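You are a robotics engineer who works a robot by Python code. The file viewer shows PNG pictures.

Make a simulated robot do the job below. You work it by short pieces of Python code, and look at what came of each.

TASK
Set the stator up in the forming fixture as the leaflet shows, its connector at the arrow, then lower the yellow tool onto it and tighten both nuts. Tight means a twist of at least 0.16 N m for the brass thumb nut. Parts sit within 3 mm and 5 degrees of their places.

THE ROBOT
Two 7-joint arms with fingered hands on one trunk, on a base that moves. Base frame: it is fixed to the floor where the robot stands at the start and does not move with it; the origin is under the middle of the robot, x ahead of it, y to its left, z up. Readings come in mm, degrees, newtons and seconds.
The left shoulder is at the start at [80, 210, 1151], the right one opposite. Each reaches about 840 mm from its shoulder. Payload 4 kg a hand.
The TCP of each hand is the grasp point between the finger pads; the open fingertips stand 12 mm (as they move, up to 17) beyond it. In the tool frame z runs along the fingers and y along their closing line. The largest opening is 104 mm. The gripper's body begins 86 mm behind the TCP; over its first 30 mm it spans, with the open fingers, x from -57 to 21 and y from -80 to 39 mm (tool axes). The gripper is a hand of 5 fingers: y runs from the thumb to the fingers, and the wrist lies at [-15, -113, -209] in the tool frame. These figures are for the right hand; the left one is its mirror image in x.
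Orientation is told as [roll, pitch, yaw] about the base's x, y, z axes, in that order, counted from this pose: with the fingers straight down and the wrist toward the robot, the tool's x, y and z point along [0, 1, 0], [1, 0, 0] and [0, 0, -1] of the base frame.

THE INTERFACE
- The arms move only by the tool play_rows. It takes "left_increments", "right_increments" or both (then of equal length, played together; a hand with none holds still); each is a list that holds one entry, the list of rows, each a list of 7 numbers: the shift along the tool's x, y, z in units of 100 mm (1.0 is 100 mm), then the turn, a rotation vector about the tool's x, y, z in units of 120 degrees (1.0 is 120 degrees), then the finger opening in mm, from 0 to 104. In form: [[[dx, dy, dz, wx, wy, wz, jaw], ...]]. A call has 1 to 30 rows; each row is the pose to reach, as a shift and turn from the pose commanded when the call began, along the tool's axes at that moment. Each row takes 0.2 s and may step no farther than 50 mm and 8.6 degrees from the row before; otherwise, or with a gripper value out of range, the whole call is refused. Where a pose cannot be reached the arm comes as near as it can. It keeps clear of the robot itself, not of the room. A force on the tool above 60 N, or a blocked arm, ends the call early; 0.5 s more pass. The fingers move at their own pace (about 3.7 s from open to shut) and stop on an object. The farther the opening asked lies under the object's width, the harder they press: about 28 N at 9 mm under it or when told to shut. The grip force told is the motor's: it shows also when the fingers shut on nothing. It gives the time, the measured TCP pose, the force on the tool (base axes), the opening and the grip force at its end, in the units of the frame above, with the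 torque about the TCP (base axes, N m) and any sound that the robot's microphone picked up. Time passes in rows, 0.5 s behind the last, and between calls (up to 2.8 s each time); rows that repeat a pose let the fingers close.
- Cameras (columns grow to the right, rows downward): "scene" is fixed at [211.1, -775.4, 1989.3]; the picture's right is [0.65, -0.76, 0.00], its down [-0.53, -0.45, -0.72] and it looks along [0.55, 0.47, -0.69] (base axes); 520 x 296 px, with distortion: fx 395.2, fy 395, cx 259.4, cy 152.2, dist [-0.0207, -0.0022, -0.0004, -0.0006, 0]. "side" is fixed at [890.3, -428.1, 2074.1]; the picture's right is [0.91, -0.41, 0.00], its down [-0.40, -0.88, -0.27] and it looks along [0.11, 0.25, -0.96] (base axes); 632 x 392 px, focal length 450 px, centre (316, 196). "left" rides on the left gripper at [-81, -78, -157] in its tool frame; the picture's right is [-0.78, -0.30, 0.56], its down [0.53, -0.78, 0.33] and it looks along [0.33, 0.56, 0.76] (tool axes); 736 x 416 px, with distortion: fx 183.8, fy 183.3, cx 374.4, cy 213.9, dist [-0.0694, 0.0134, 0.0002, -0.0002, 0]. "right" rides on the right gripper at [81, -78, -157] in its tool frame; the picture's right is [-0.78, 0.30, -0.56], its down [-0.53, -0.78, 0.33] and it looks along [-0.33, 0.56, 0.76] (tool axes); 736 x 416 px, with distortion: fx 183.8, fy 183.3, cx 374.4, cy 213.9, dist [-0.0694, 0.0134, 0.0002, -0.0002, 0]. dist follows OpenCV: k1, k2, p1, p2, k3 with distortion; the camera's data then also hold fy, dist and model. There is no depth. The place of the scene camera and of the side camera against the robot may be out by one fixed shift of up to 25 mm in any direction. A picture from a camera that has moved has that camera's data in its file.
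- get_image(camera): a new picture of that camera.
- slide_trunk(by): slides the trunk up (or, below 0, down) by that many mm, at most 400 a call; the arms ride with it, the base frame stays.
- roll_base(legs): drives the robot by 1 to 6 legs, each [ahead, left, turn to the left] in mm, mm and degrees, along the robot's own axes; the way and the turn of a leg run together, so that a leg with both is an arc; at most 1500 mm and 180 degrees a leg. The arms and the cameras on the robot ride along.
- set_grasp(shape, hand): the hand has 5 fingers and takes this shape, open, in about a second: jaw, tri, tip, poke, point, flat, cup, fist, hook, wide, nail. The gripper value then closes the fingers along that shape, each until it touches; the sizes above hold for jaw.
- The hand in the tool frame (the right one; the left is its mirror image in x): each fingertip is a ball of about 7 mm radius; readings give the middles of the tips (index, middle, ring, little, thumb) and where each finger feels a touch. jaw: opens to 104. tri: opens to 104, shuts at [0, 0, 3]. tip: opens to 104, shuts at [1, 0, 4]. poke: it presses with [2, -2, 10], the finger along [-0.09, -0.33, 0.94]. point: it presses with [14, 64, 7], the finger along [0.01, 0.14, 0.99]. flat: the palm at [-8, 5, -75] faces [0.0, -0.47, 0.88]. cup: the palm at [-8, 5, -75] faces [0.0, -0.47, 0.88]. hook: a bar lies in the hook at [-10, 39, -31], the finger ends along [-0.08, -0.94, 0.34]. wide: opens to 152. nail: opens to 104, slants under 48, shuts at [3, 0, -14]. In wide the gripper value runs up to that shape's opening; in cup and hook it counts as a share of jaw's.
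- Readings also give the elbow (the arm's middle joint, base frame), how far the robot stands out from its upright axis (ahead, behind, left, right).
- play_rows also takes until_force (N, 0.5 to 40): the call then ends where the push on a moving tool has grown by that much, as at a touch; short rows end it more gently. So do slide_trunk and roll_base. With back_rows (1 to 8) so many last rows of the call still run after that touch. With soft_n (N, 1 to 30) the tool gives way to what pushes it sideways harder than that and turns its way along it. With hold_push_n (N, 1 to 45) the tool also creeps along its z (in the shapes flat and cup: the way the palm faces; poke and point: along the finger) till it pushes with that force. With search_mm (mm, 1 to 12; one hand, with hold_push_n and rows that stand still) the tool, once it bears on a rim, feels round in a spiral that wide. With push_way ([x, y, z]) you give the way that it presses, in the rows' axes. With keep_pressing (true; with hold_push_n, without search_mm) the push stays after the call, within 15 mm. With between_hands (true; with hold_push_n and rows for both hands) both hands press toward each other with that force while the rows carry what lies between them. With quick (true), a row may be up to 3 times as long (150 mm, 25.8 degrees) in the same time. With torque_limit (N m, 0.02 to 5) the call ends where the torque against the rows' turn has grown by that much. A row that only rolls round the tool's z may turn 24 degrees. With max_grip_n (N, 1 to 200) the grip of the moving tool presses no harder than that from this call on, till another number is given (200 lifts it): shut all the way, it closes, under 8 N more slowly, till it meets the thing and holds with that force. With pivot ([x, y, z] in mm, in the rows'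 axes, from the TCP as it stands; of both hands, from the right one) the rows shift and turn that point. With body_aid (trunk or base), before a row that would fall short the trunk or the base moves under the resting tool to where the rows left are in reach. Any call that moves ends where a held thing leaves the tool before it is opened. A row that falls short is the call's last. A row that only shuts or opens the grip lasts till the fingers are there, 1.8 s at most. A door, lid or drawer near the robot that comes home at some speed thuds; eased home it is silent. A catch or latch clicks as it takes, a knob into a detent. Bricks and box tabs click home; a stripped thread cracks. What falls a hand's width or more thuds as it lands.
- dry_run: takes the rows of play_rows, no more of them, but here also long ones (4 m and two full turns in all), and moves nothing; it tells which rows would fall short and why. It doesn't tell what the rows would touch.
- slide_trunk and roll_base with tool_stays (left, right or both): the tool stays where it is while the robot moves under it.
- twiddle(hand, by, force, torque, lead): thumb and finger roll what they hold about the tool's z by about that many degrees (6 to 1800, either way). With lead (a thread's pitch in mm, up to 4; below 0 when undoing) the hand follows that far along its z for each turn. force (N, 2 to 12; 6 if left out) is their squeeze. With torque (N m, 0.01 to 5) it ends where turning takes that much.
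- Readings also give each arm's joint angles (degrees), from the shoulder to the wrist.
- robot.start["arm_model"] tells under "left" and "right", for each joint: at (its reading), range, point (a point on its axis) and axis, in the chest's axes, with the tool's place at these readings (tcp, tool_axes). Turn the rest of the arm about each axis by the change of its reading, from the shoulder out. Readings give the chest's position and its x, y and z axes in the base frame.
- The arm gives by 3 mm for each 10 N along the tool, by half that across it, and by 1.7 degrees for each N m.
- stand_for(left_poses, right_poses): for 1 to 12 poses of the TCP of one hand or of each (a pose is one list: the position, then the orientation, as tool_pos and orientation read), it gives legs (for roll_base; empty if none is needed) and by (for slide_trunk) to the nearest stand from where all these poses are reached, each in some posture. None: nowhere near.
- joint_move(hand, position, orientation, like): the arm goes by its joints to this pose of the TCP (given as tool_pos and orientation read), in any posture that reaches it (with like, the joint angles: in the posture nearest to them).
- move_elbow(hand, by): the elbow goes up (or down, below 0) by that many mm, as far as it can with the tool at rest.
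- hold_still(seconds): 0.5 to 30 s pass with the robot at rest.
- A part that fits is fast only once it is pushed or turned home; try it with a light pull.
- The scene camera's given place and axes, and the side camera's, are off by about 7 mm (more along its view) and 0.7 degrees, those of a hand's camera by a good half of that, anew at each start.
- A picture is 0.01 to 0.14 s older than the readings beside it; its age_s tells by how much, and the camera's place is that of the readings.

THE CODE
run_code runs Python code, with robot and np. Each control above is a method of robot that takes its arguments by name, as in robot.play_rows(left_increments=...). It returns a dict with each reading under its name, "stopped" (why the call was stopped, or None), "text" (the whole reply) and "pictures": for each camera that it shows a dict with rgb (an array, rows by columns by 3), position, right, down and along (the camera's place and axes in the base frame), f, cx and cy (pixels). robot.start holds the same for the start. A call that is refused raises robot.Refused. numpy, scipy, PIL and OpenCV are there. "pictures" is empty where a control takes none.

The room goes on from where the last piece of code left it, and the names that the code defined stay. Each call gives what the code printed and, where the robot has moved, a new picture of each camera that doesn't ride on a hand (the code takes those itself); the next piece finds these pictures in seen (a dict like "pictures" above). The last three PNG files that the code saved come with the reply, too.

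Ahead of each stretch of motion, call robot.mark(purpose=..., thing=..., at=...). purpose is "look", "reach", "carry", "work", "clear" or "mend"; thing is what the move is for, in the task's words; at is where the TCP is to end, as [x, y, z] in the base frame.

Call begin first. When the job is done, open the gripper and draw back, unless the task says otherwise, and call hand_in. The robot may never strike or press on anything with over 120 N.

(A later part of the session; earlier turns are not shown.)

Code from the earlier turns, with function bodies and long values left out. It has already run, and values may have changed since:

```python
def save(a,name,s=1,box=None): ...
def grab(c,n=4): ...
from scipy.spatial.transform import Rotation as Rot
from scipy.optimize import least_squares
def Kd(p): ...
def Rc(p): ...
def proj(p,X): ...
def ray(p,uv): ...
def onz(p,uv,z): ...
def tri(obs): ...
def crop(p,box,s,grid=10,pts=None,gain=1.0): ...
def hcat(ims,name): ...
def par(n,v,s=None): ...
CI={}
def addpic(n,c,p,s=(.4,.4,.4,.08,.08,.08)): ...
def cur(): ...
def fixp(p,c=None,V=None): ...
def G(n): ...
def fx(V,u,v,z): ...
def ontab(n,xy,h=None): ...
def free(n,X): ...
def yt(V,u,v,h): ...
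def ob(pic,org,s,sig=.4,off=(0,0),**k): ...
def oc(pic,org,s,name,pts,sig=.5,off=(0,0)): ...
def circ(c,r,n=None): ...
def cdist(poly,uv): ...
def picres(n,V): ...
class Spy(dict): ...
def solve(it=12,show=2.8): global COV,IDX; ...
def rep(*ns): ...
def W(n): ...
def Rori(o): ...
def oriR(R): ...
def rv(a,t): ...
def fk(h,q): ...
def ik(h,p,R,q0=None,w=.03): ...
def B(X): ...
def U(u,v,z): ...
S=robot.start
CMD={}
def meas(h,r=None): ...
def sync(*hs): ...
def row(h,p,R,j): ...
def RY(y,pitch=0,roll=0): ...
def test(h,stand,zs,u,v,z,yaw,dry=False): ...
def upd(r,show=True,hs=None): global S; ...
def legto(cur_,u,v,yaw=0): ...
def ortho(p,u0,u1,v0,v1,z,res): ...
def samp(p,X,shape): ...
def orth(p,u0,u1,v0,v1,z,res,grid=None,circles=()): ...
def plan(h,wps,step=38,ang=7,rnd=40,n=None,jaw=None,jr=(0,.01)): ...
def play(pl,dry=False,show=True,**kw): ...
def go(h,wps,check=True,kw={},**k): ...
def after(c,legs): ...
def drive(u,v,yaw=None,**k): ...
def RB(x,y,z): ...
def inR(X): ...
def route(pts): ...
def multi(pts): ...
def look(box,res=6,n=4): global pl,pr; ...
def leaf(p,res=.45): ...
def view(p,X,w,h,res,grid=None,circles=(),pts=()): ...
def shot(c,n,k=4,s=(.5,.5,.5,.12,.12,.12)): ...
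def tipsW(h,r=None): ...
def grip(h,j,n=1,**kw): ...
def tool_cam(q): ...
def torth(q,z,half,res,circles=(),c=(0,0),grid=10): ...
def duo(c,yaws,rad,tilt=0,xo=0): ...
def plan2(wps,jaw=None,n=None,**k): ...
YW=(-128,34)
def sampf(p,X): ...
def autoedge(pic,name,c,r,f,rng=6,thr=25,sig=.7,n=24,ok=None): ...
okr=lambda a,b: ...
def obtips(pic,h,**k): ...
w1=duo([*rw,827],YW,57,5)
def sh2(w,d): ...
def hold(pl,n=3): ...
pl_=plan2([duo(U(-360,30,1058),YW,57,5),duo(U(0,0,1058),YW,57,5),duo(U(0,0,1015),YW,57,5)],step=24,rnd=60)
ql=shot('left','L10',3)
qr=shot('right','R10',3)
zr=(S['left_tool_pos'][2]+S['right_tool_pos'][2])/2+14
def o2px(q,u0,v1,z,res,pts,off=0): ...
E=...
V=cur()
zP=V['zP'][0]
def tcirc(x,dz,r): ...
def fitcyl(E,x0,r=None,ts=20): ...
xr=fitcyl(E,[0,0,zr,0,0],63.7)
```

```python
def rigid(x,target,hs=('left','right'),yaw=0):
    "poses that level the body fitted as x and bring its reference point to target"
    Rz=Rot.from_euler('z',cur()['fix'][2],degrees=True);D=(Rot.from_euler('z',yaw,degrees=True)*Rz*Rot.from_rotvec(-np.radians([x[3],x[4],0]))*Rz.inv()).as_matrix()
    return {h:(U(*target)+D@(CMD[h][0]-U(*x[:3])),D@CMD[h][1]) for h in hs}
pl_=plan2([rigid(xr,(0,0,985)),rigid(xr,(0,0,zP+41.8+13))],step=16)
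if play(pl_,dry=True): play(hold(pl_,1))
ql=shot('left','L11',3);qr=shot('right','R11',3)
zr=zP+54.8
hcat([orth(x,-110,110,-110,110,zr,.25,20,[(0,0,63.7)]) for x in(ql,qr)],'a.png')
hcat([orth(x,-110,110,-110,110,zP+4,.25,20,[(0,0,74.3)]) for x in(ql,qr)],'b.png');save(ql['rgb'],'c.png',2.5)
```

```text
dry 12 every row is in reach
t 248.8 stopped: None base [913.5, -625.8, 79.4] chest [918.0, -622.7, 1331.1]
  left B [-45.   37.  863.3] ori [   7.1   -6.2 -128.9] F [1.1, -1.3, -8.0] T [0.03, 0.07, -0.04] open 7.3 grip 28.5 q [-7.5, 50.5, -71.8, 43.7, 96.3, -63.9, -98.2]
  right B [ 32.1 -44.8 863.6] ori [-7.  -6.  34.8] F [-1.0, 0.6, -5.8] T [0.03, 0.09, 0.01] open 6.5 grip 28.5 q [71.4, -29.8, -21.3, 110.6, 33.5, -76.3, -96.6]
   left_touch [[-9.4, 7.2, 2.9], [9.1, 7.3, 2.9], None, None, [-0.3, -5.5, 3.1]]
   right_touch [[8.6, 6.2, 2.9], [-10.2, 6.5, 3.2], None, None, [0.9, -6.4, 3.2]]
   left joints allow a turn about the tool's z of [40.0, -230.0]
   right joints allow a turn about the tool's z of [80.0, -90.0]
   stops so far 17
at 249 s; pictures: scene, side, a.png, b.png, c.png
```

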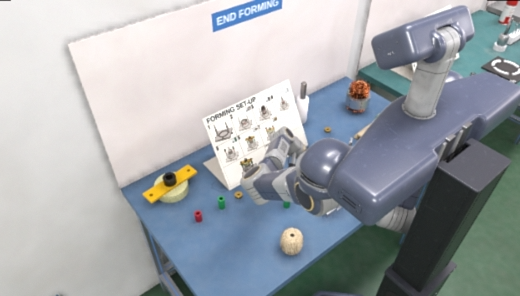

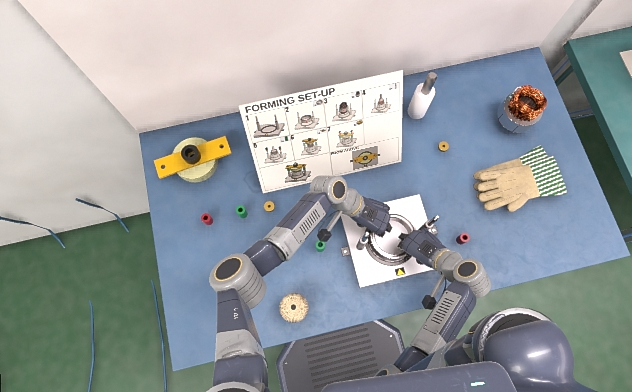

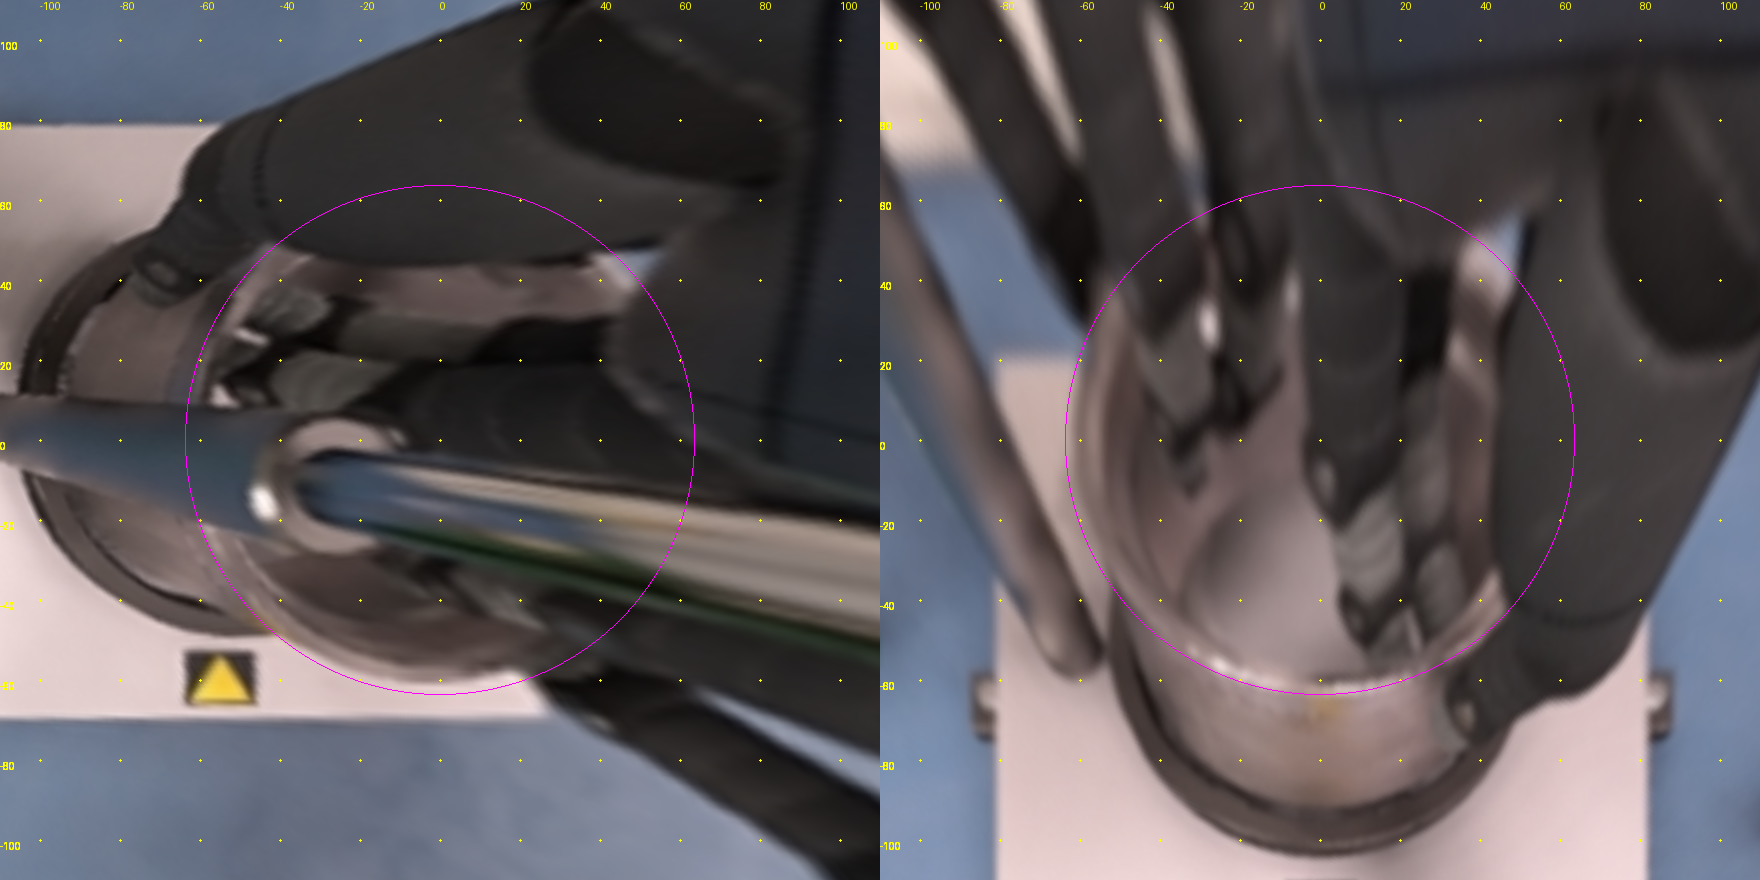

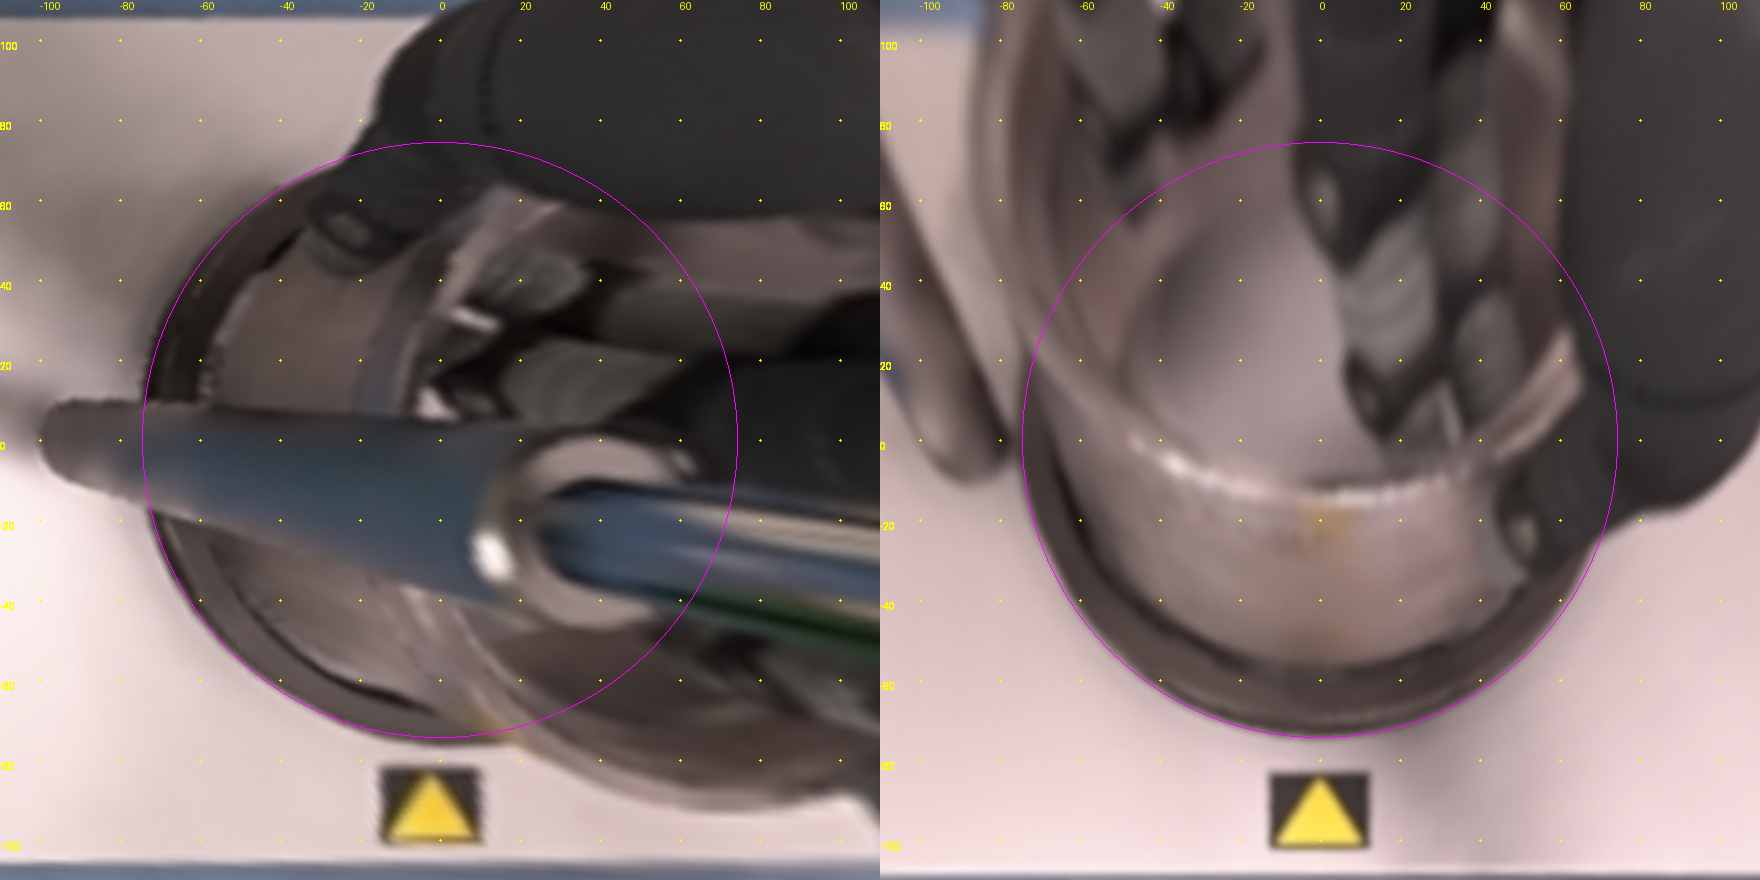

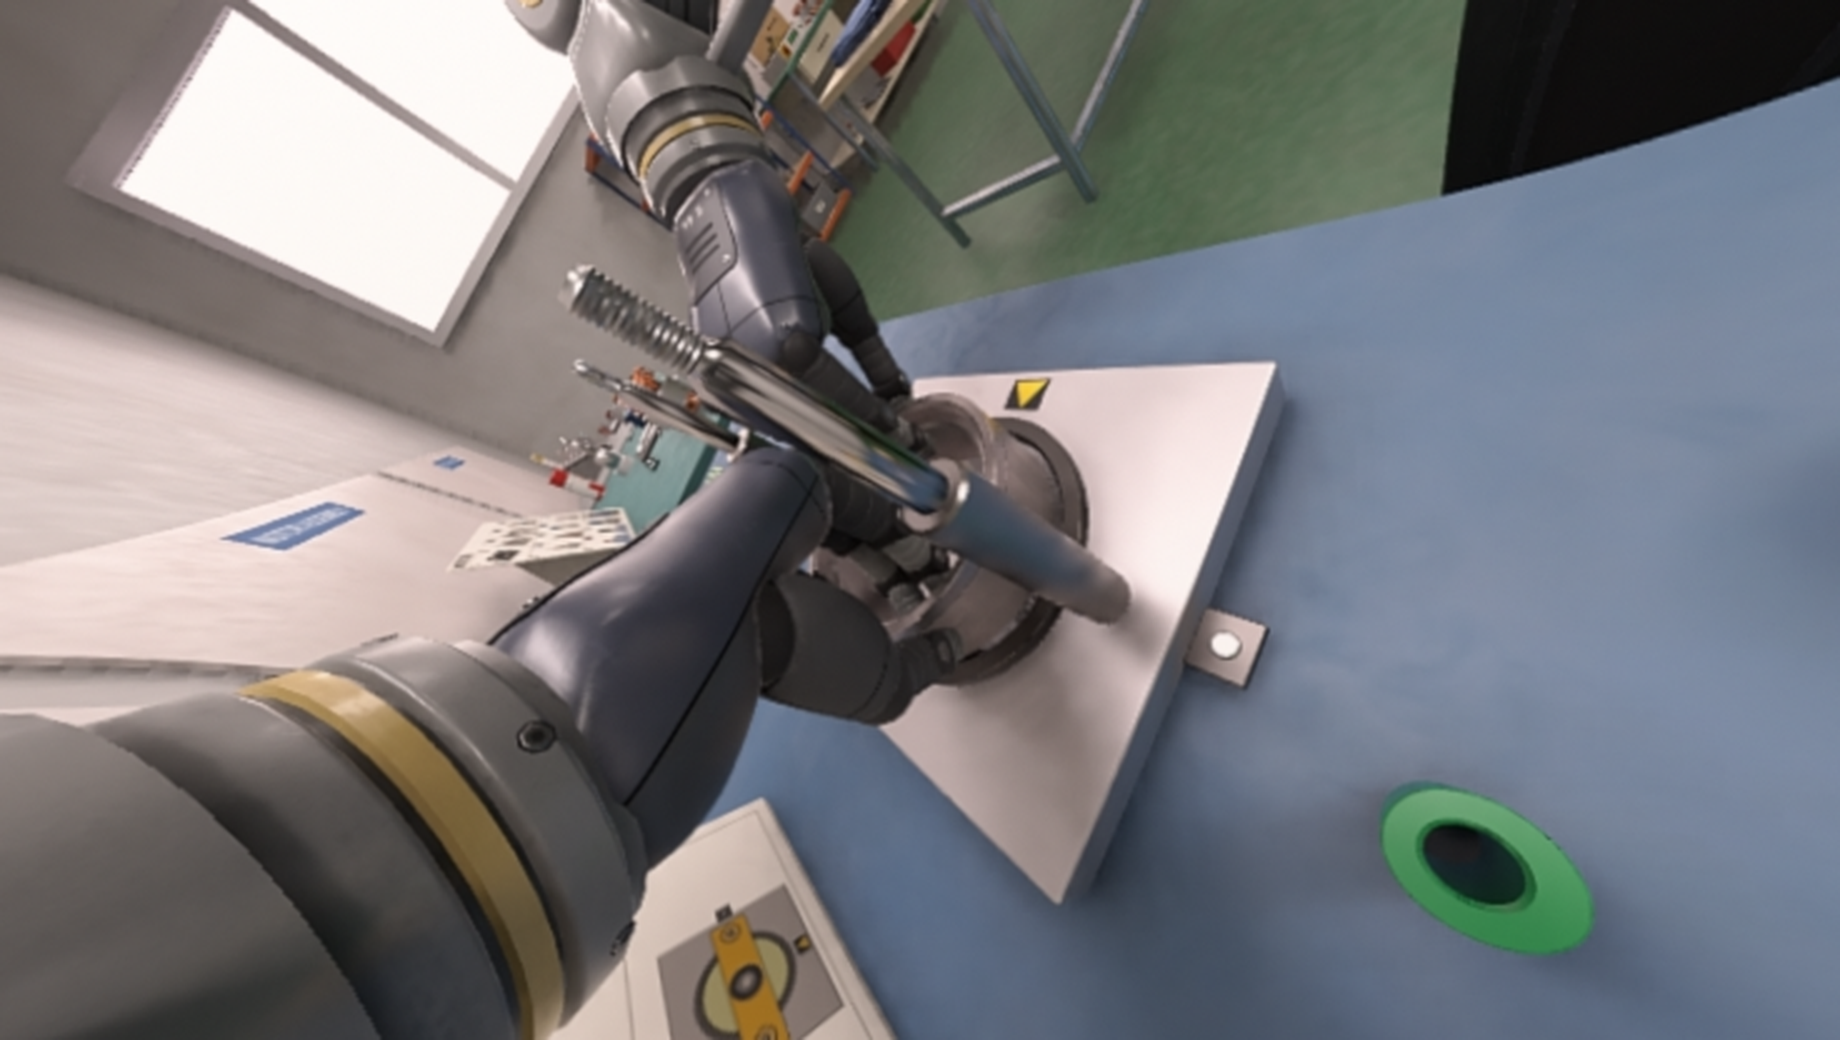

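```python
z2=zP+4
E=[('L11',0,o2px(ql,-110,110,zr,.25,[(198,380),(215,305),(262,250),(212,540),(270,620),(350,668),(440,682),(510,672)])),
('L11',-41.8,o2px(ql,-110,110,z2,.25,[(212,350),(255,280),(222,570),(290,650),(370,690)])),
('R11',0,o2px(qr,-110,110,zr,.25,[(1070,420),(1085,335),(1095,545),(1190,660),(1270,690),(1350,693),(1440,668),(1505,612)],880)),
('R11',-41.8,o2px(qr,-110,110,z2,.25,[(1075,490),(1125,580),(1220,647),(1320,665),(1420,648),(1495,605)],880))]
ob('L11',(0,0),2.5,.5,plFL=(1275,362),plBL=(1061,906),arrow=(1028,393),lfBR=(763,797),postL=(573,286),postR=(577,365),plFLb=(1287,396));ob('L11',(0,0),2.5,1,g2=(1476,865))
par('rim',[74.3,4],[1,1.5]);CI['rim']=lambda V:(fx(V,0,0,V['zP'][0]+V['rim'][1]),V['rim'][0])
for n in('left3','R8','L10','R10','L11','R11'): print(n,len(autoedge(n,'rim',U(0,0,z2),74.5,lambda c:-c[:,0],5,thr=50,ok=lambda a,b:b[0]>170,sig=.9)))
solve();rep('fix','T','zP','zT','d','rim');V=cur();zP=V['zP'][0]
xr=fitcyl(E,[0,0,zr,0,0],63.7)
```

```text
left3 18
R8 13
L10 13
R10 12
L11 6
R11 8
rms 0.69
fix [1172.47, -298.91, -10.63] +- [0.4, 0.4, 0.1]
T [800.62] +- [0.9]
zP [823.41] +- [0.7]
zT [1005.25] +- [0.7]
d [88.04] +- [0.2]
rim [74.36, 5.14] +- [0.2, 0.7]
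fit u,v,z,rot_u,rot_v [  0.5   2.1 875.9  -0.4   2. ] res 0.73 +- [0.2 0.2 0.4 0.4 0.5]
at 249 s; pictures: none, as the robot has not moved
```

```python
wa=rigid(xr,(0,0,zP+41.8+9));wb=rigid(xr,(0,0,zP+41.8-3))
pl_={h:[(*wa[h],0)]+[(wa[h][0]+(wb[h][0]-wa[h][0])*t,wa[h][1],0) for t in np.linspace(0,1,7)] for h in wa}
play(hold(pl_,2),until_force=14)
ql=shot('left','L12',3);qr=shot('right','R12',3)
hcat([orth(x,-110,110,-110,110,zP+41.8,.25,20,[(0,0,63.7)]) for x in(ql,qr)],'a.png')
```

```text
t 251.0 stopped: None base [913.5, -625.8, 79.4] chest [916.6, -624.1, 1329.8]
  left B [-44.4  35.1 851.2] ori [   8.7   -7.6 -129. ] F [2.4, 1.6, -0.4] T [-0.05, 0.08, 0.05] open 7.3 grip 28.0 q [-7.1, 48.7, -70.7, 42.8, 96.9, -62.8, -101.8]
  right B [ 31.5 -47.4 854.2] ori [-9.2 -5.1 34.8] F [-1.6, -0.3, 5.3] T [-0.02, 0.09, 0.03] open 6.6 grip 27.7 q [71.6, -31.8, -21.3, 110.0, 32.6, -72.8, -99.5]
   left_mean force [1.85, 1.25, -1.06]
   left_touch [[-9.5, 7.0, 3.5], [10.0, 7.2, 2.8], None, None, [0.5, -5.7, 3.0]]
   right_mean force [-0.66, -1.19, 5.11]
   right_touch [[8.9, 5.9, 3.4], [-11.2, 6.6, 3.1], None, None, [-1.5, -7.0, 2.9]]
   left joints allow a turn about the tool's z of [40.0, -240.0]
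   right joints allow a turn about the tool's z of [80.0, -250.0]
   stops so far 17
at 251 s; pictures: scene, side, a.png
```

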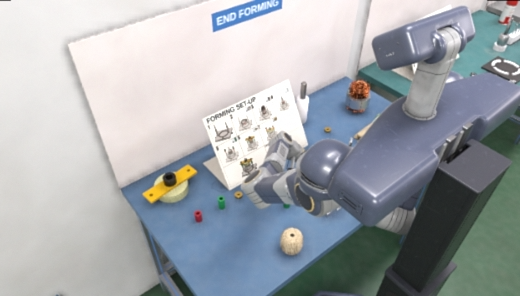

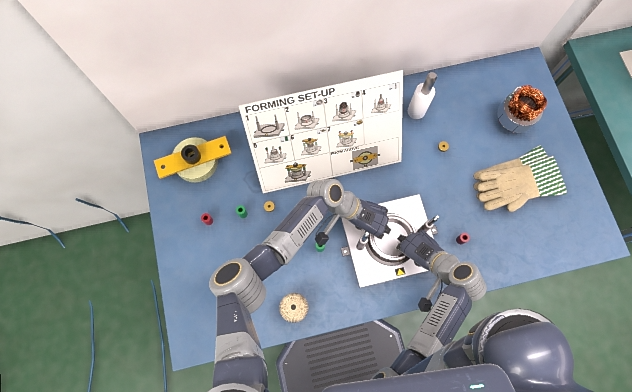

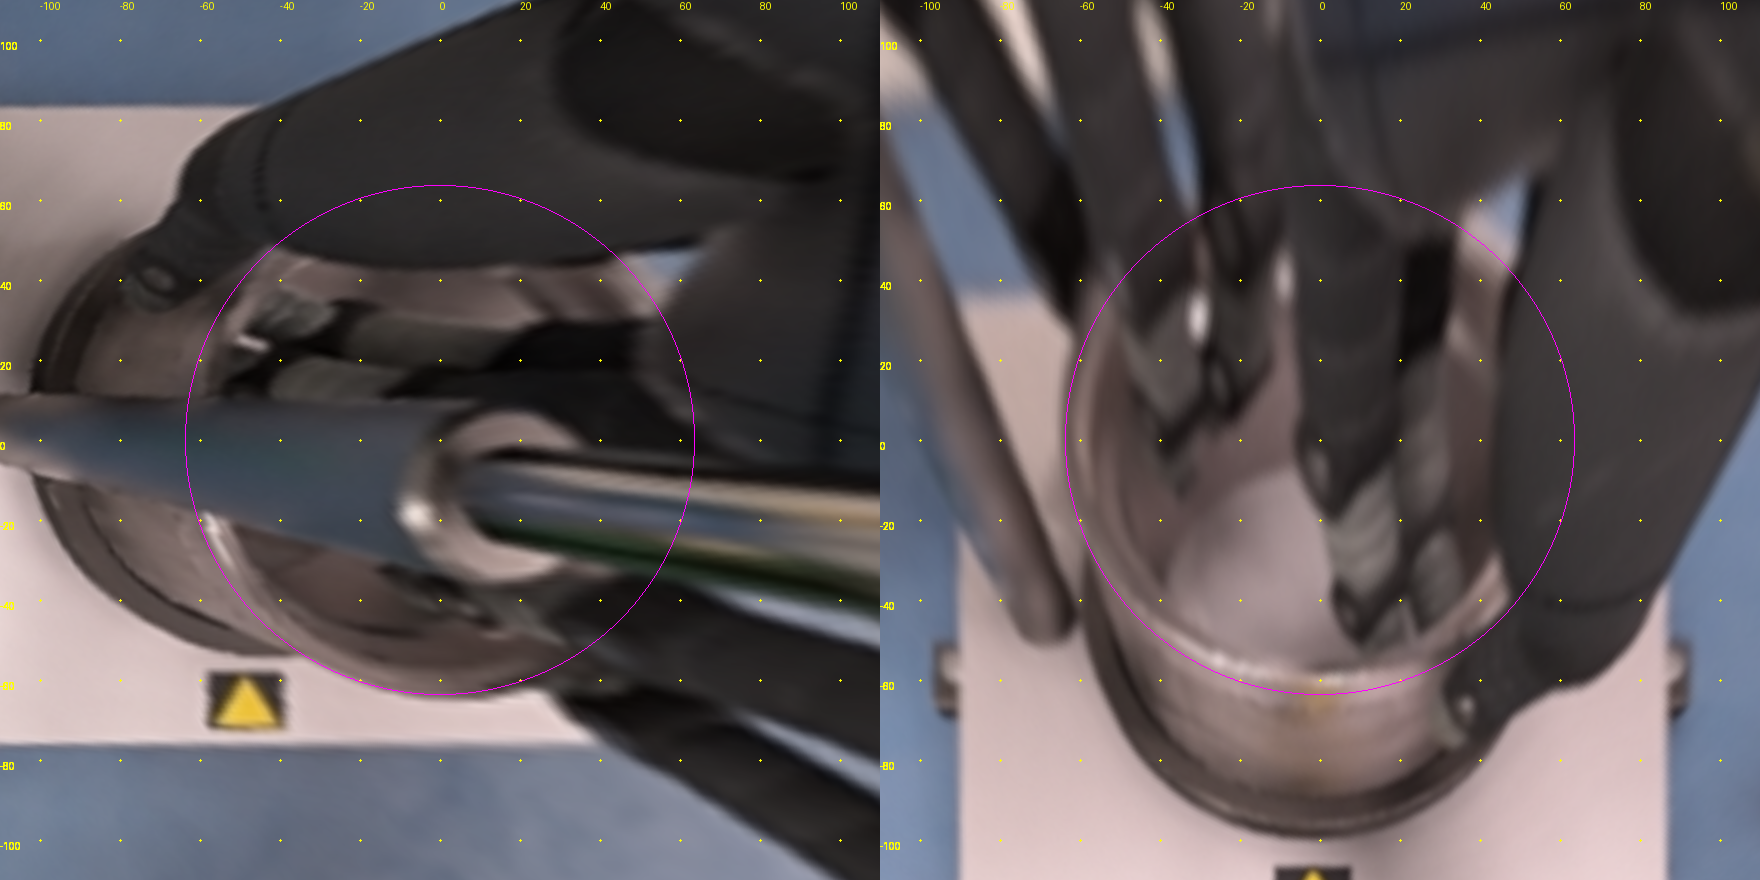

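```python
zr=zP+41.8
E=[('L12',0,o2px(ql,-110,110,zr,.25,[(200,380),(220,305),(262,252),(203,520),(228,577),(290,655),(370,690),(450,699),(530,688)])),
('L12',-41.8,o2px(ql,-110,110,zr,.25,[(76,370),(105,305),(85,500),(130,575),(220,630)])),
('R12',0,o2px(qr,-110,110,zr,.25,[(1063,430),(1078,335),(1092,540),(1190,652),(1270,678),(1340,682),(1430,662),(1505,605)],880)),
('R12',-41.8,o2px(qr,-110,110,zr,.25,[(1105,610),(1150,720),(1230,778),(1320,795),(1400,779)],880))]
for n in('L12','R12'): print(n,len(autoedge(n,'rim',U(0,0,zP+5),74.5,lambda c:-c[:,0],5,thr=50,ok=lambda a,b:b[0]>150,sig=.7)))
solve();xr=fitcyl(E,[0,0,zr,0,0],63.7);print(zr)
hcat([crop(G('L12'),(350,140,460,290),6.5,gain=1.5),crop(G('R12'),(290,150,420,290),7,gain=1.4)],'a.png')
```

```text
L12 7
R12 8
rms 0.7
fit u,v,z,rot_u,rot_v [ -0.4   0.7 868.   -0.2  -0.4] res 1.1 +- [0.3 0.3 0.4 0.4 0.4]
865.2066442454741
at 251 s; pictures: a.png
```

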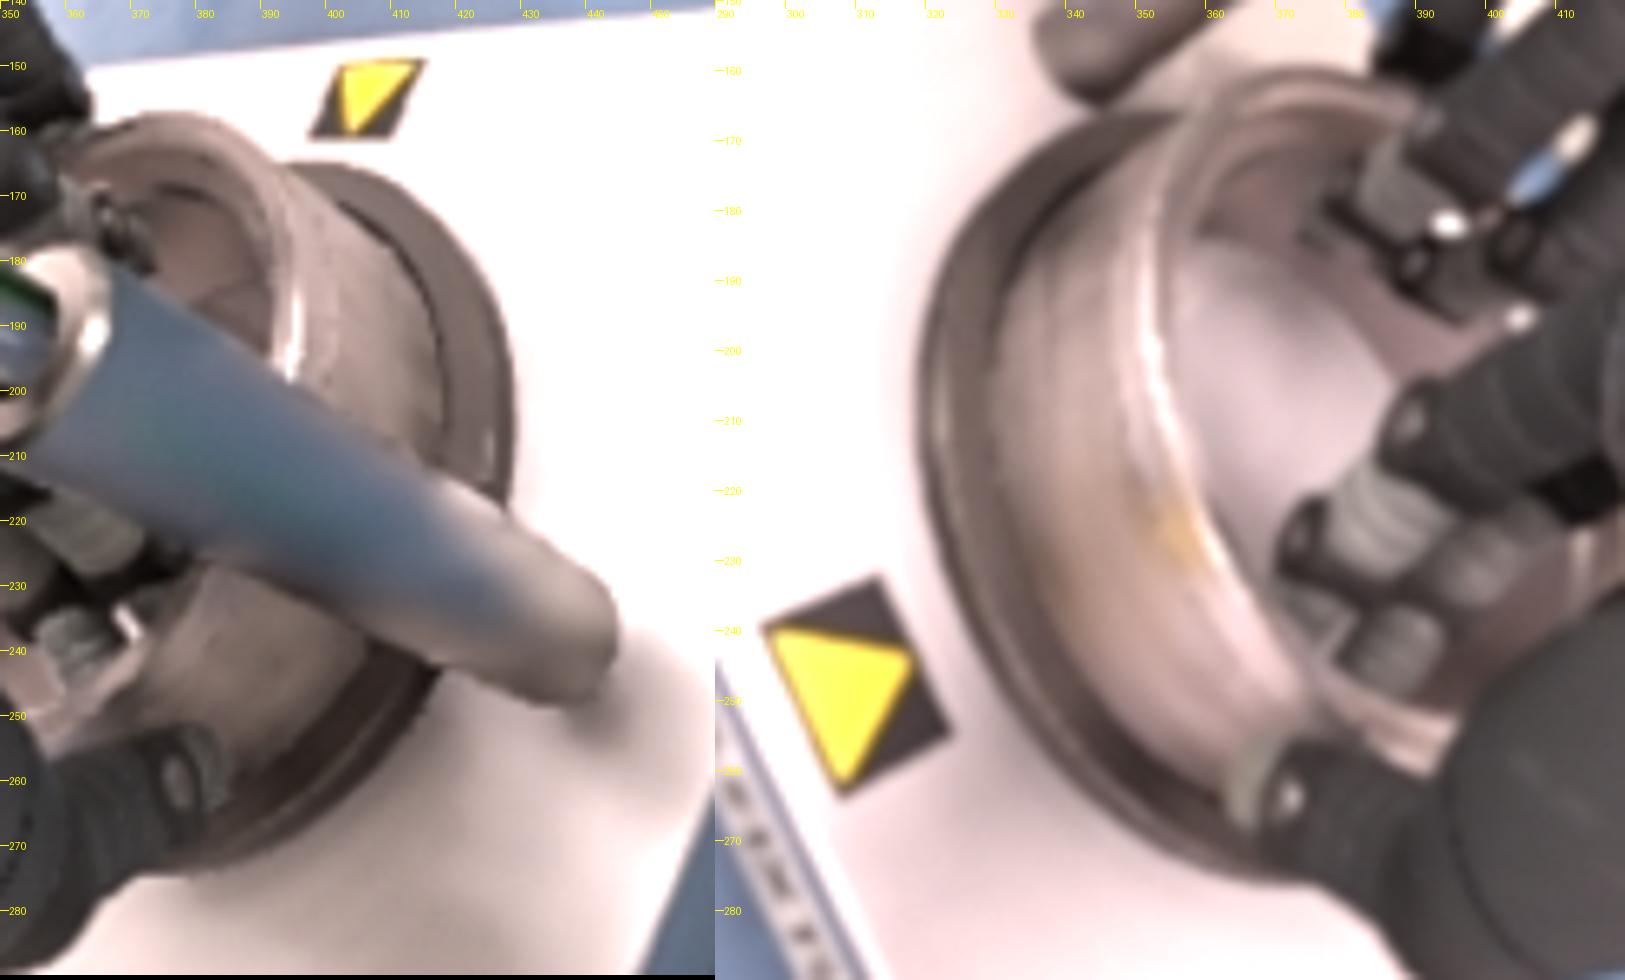

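```python
robot.mark(purpose='clear',thing='support ring',at=U(0,0,1050).tolist())
play({h:[(*CMD[h],30)]*2 for h in CMD},show=False)
pl_=plan2([sh2(dict(CMD),[0,0,40]),duo(U(0,0,1050),YW,75,5)],step=30)
if play(pl_,dry=True): play(pl_)
ql=shot('left','L13',4);qr=shot('right','R13',4)
hcat([orth(x,-110,110,-110,110,866,.25,20,[(0,0,63.7)]) for x in(ql,qr)],'a.png')
par('st',U(473,275,0)[:2]);par('stg',[56,27,81],[5,10,10])
CI['sttop']=lambda V:(np.r_[V['st'],V['T'][0]+V['stg'][2]],V['stg'][0]);CI['stbot']=lambda V:(np.r_[V['st'],V['T'][0]+V['stg'][1]],V['stg'][0])
oc('left3',(0,0),2.5,'sttop',[(1487,108),(1510,134),(1580,133),(1680,107),(1790,48)]);oc('left3',(0,0),2.5,'stbot',[(1462,175),(1490,200),(1560,198),(1630,175)])
oc('left2',(0,0),2.5,'sttop',[(1155,85),(1175,95),(1215,77),(1250,40)]);oc('left2',(0,0),2.5,'stbot',[(1165,128),(1185,133),(1215,120),(1247,95)])
oc('side0',(490,75),10,'sttop',[(143,325),(210,452),(345,508),(480,462),(262,148)]);oc('side0',(490,75),10,'stbot',[(76,390),(135,520),(290,581),(400,552)])
solve();rep('stg');st=B(cur()['st']);print(st)
hcat([orth(G(n),st[0]-80,st[0]+80,st[1]-80,st[1]+80,882,.3,20,[(*st,56)]) for n in('side0','left3','right3')],'b.png')
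```

```text
dry 9 every row is in reach
t 256.5 stopped: None base [913.5, -625.8, 79.4] chest [916.8, -624.6, 1329.8]
  left B [ -58.7   44.7 1051.5] ori [   0.2   -4.7 -128.2] F [-0.3, 0.3, 0.1] T [-0.01, 0.0, -0.04] open 29.2 grip 0.0 q [-2.1, 67.3, -67.9, 61.0, 98.8, -82.6, -71.7]
  right B [  43.2  -60.8 1051.3] ori [ 0.1 -5.2 34. ] F [-0.4, 0.3, -0.9] T [-0.03, 0.02, 0.03] open 31.4 grip 0.1 q [75.2, -4.8, -32.4, 136.7, 42.8, -114.0, -52.5]
   left joints allow a turn about the tool's z of [70.0, -240.0]
   right joints allow a turn about the tool's z of [20.0, 0.0]
   stops so far 17
rms 0.74
 off left2 sttop [-1.   1.   0.  -1.6]
stg [57.16, 34.71, 82.26] +- [0.6, 1.9, 1.8]
[469.8 270.5]
at 256 s; pictures: scene, side, a.png, b.png
```

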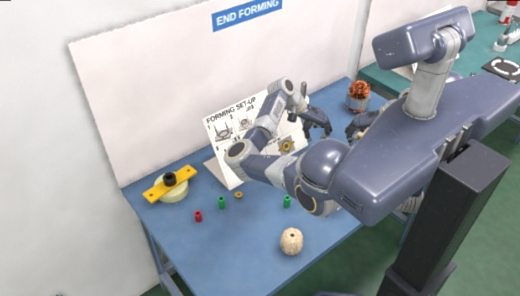

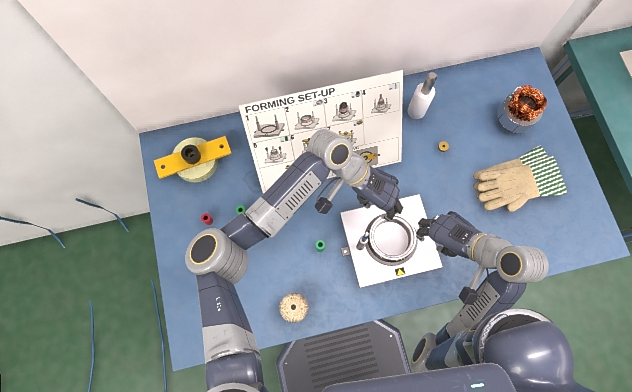

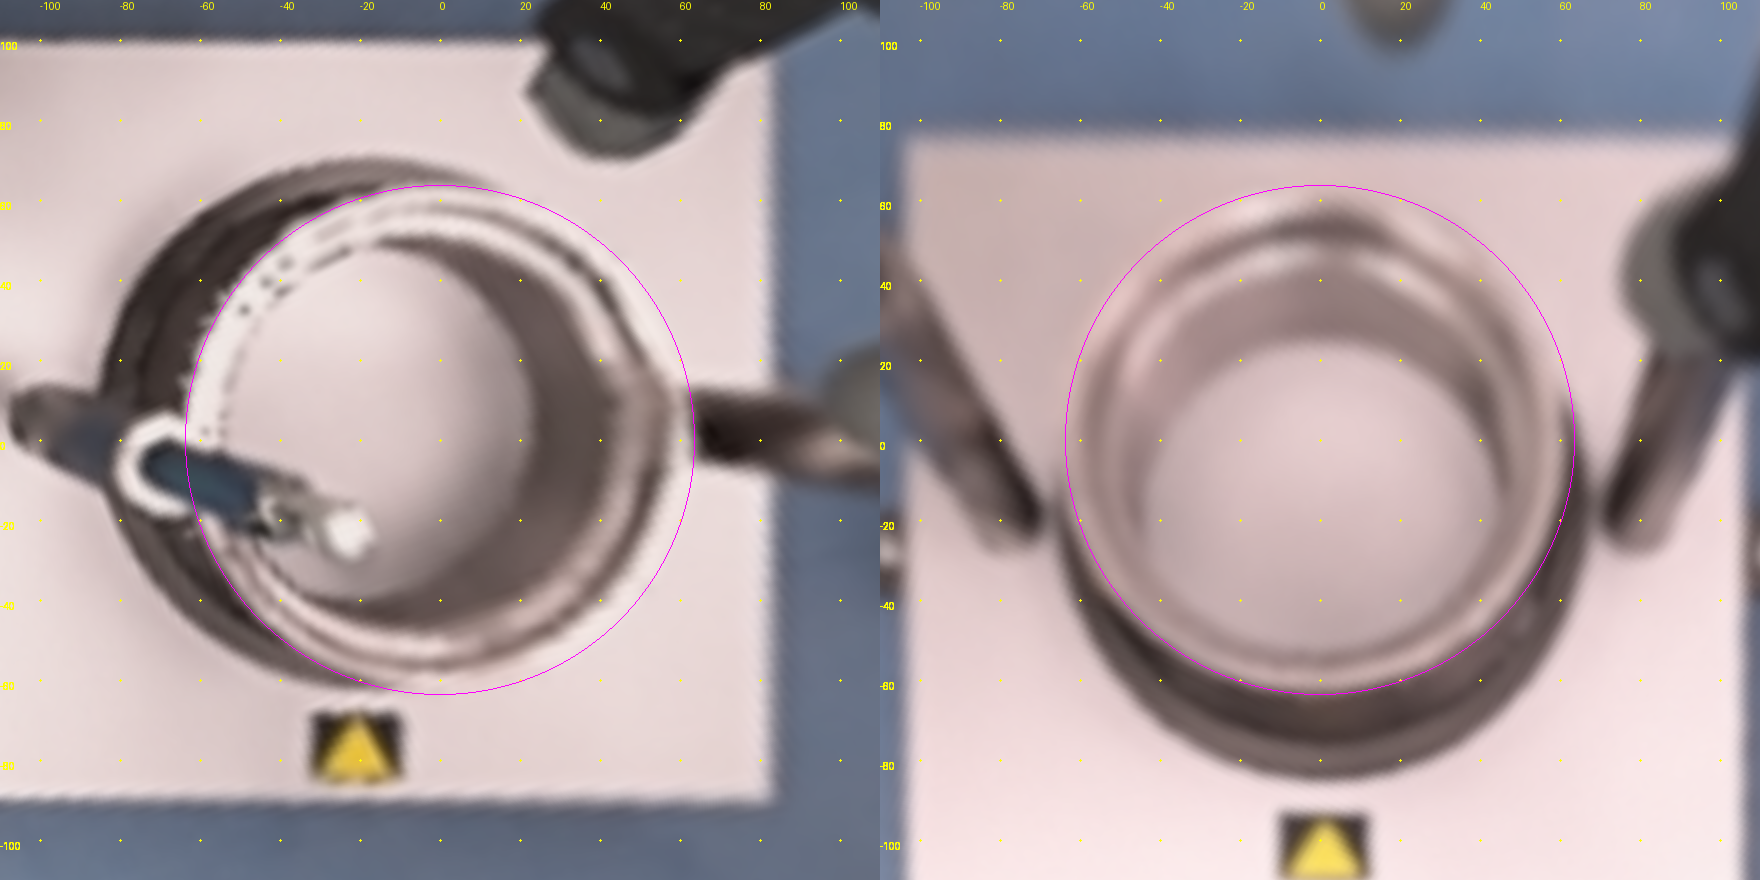

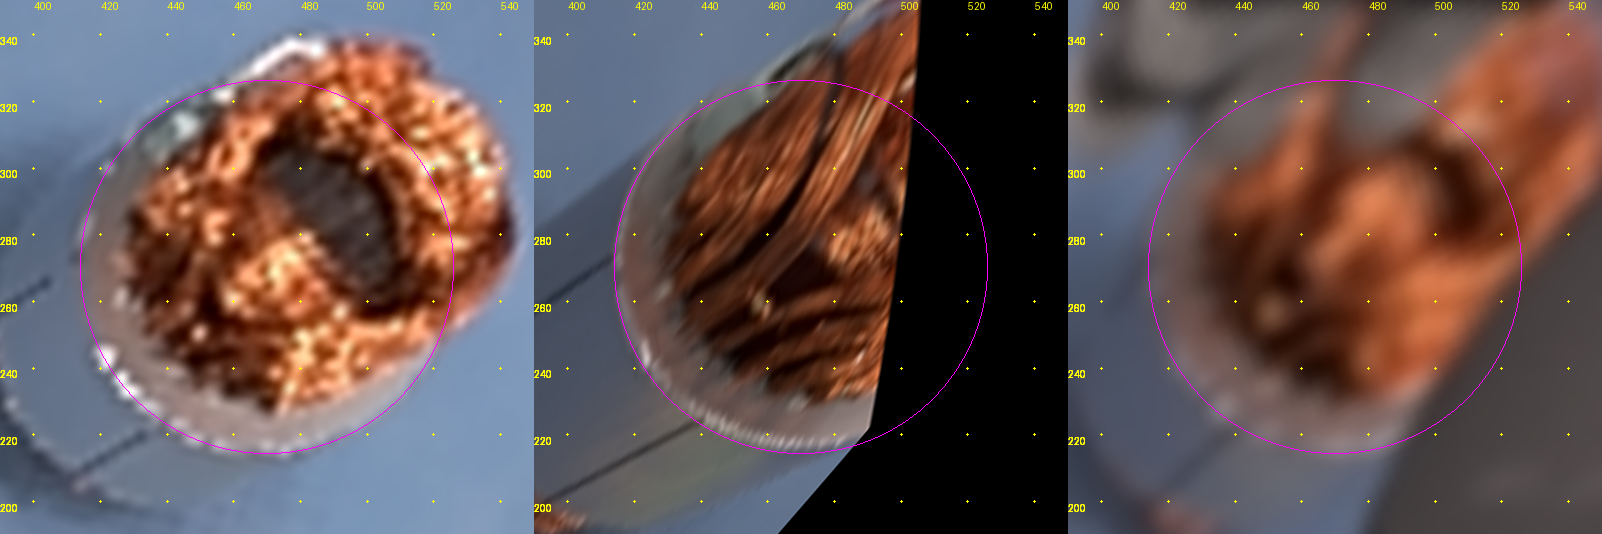

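```python
HEAD=90+cur()['fix'][2]
robot.mark(purpose='reach',thing='stator',at=U(*st,905).tolist())
pl_=plan2([{'left':(U(-400,60,1070),RY(-40)),'right':(U(110,130,1060),RY(-30))}],jaw=104)
if play(pl_,dry=True):
    play(pl_);print(B(S['left_elbow']),B(S['right_elbow']))
    upd(robot.set_grasp(shape='jaw',hand='right'),False)
```

```text
dry 15 every row is in reach
t 260.4 stopped: None base [913.5, -625.8, 79.4] chest [914.8, -624.2, 1329.8]
  left B [-400.4   59.  1070.1] ori [ -0.2  -0.1 -40.1] F [-0.3, -0.1, 0.8] T [-0.03, 0.04, -0.02] open 98.9 grip 0.2 q [74.3, 53.7, -78.0, 115.6, 65.5, -77.4, -8.9]
  right B [ 108.3  131.8 1060. ] ori [  0.   0. -30.] F [0.6, 0.7, -0.4] T [-0.02, 0.01, -0.01] open 102.2 grip 0.1 q [43.0, 31.9, -42.9, 108.0, 2.9, -99.4, 32.9]
   left joints allow a turn about the tool's z of [180.0, -70.0]
   right joints allow a turn about the tool's z of [30.0, -220.0]
   stops so far 17
[-640.7 -243.4 1147.6] [ 127.4 -191.  1066. ]
at 261 s; pictures: scene, side
```

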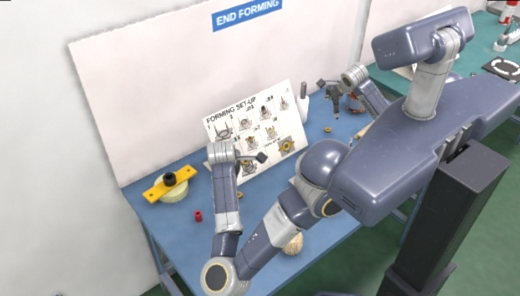

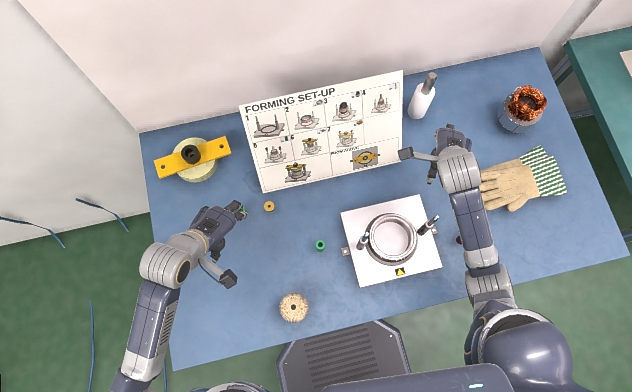

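```python
drive(130,-310,0)
pl_=plan2([{'left':(U(-200,60,1070),RY(-30)),'right':(U(*st,1000),RY(-93))}],jaw=104)
if play(pl_,dry=True): play(pl_)
print(B(S['left_elbow']),B(S['right_elbow']))
qr=shot('right','R14',8);save(qr['rgb'],'a.png',2.5);ql=shot('left','L14',4);save(ql['rgb'],'c.png',2.5)
hcat([orth(qr,st[0]-80,st[0]+80,st[1]-80,st[1]+80,883,.2,20,[(*st,56)]),view(qr,U(*st,880),150,260,.3,10)],'b.png')
```

```text
leg [  58.9 -324.    -0. ] t 264.0 None at [ 132.3 -311.2   79.5] [1247.4, -626.1, 1329.6]
dry 11 every row is in reach
t 267.3 stopped: None base [1244.9, -629.2, 79.5] chest [1247.1, -625.8, 1330.4]
  left B [-203.6   59.1 1069.4] ori [  0.1  -0.3 -30. ] F [0.4, -0.1, -0.7] T [0.0, -0.01, 0.0] open 98.9 grip 0.1 q [102.8, 51.3, -77.0, 116.6, 74.5, -82.3, -25.7]
  right B [ 469.6  270.6 1001.2] ori [ -0.1   0.2 -92.9] F [-0.4, 0.4, -0.5] T [0.02, -0.01, 0.0] open 103.8 grip 0.2 q [16.3, 49.9, -30.1, 59.0, -14.7, -108.4, 91.9]
   left joints allow a turn about the tool's z of [180.0, -80.0]
   right joints allow a turn about the tool's z of [50.0, -190.0]
   stops so far 17
[-299.1 -301.1 1140.1] [ 416.2  -24.7 1124.9]
at 267 s; pictures: scene, side, a.png, c.png, b.png
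```

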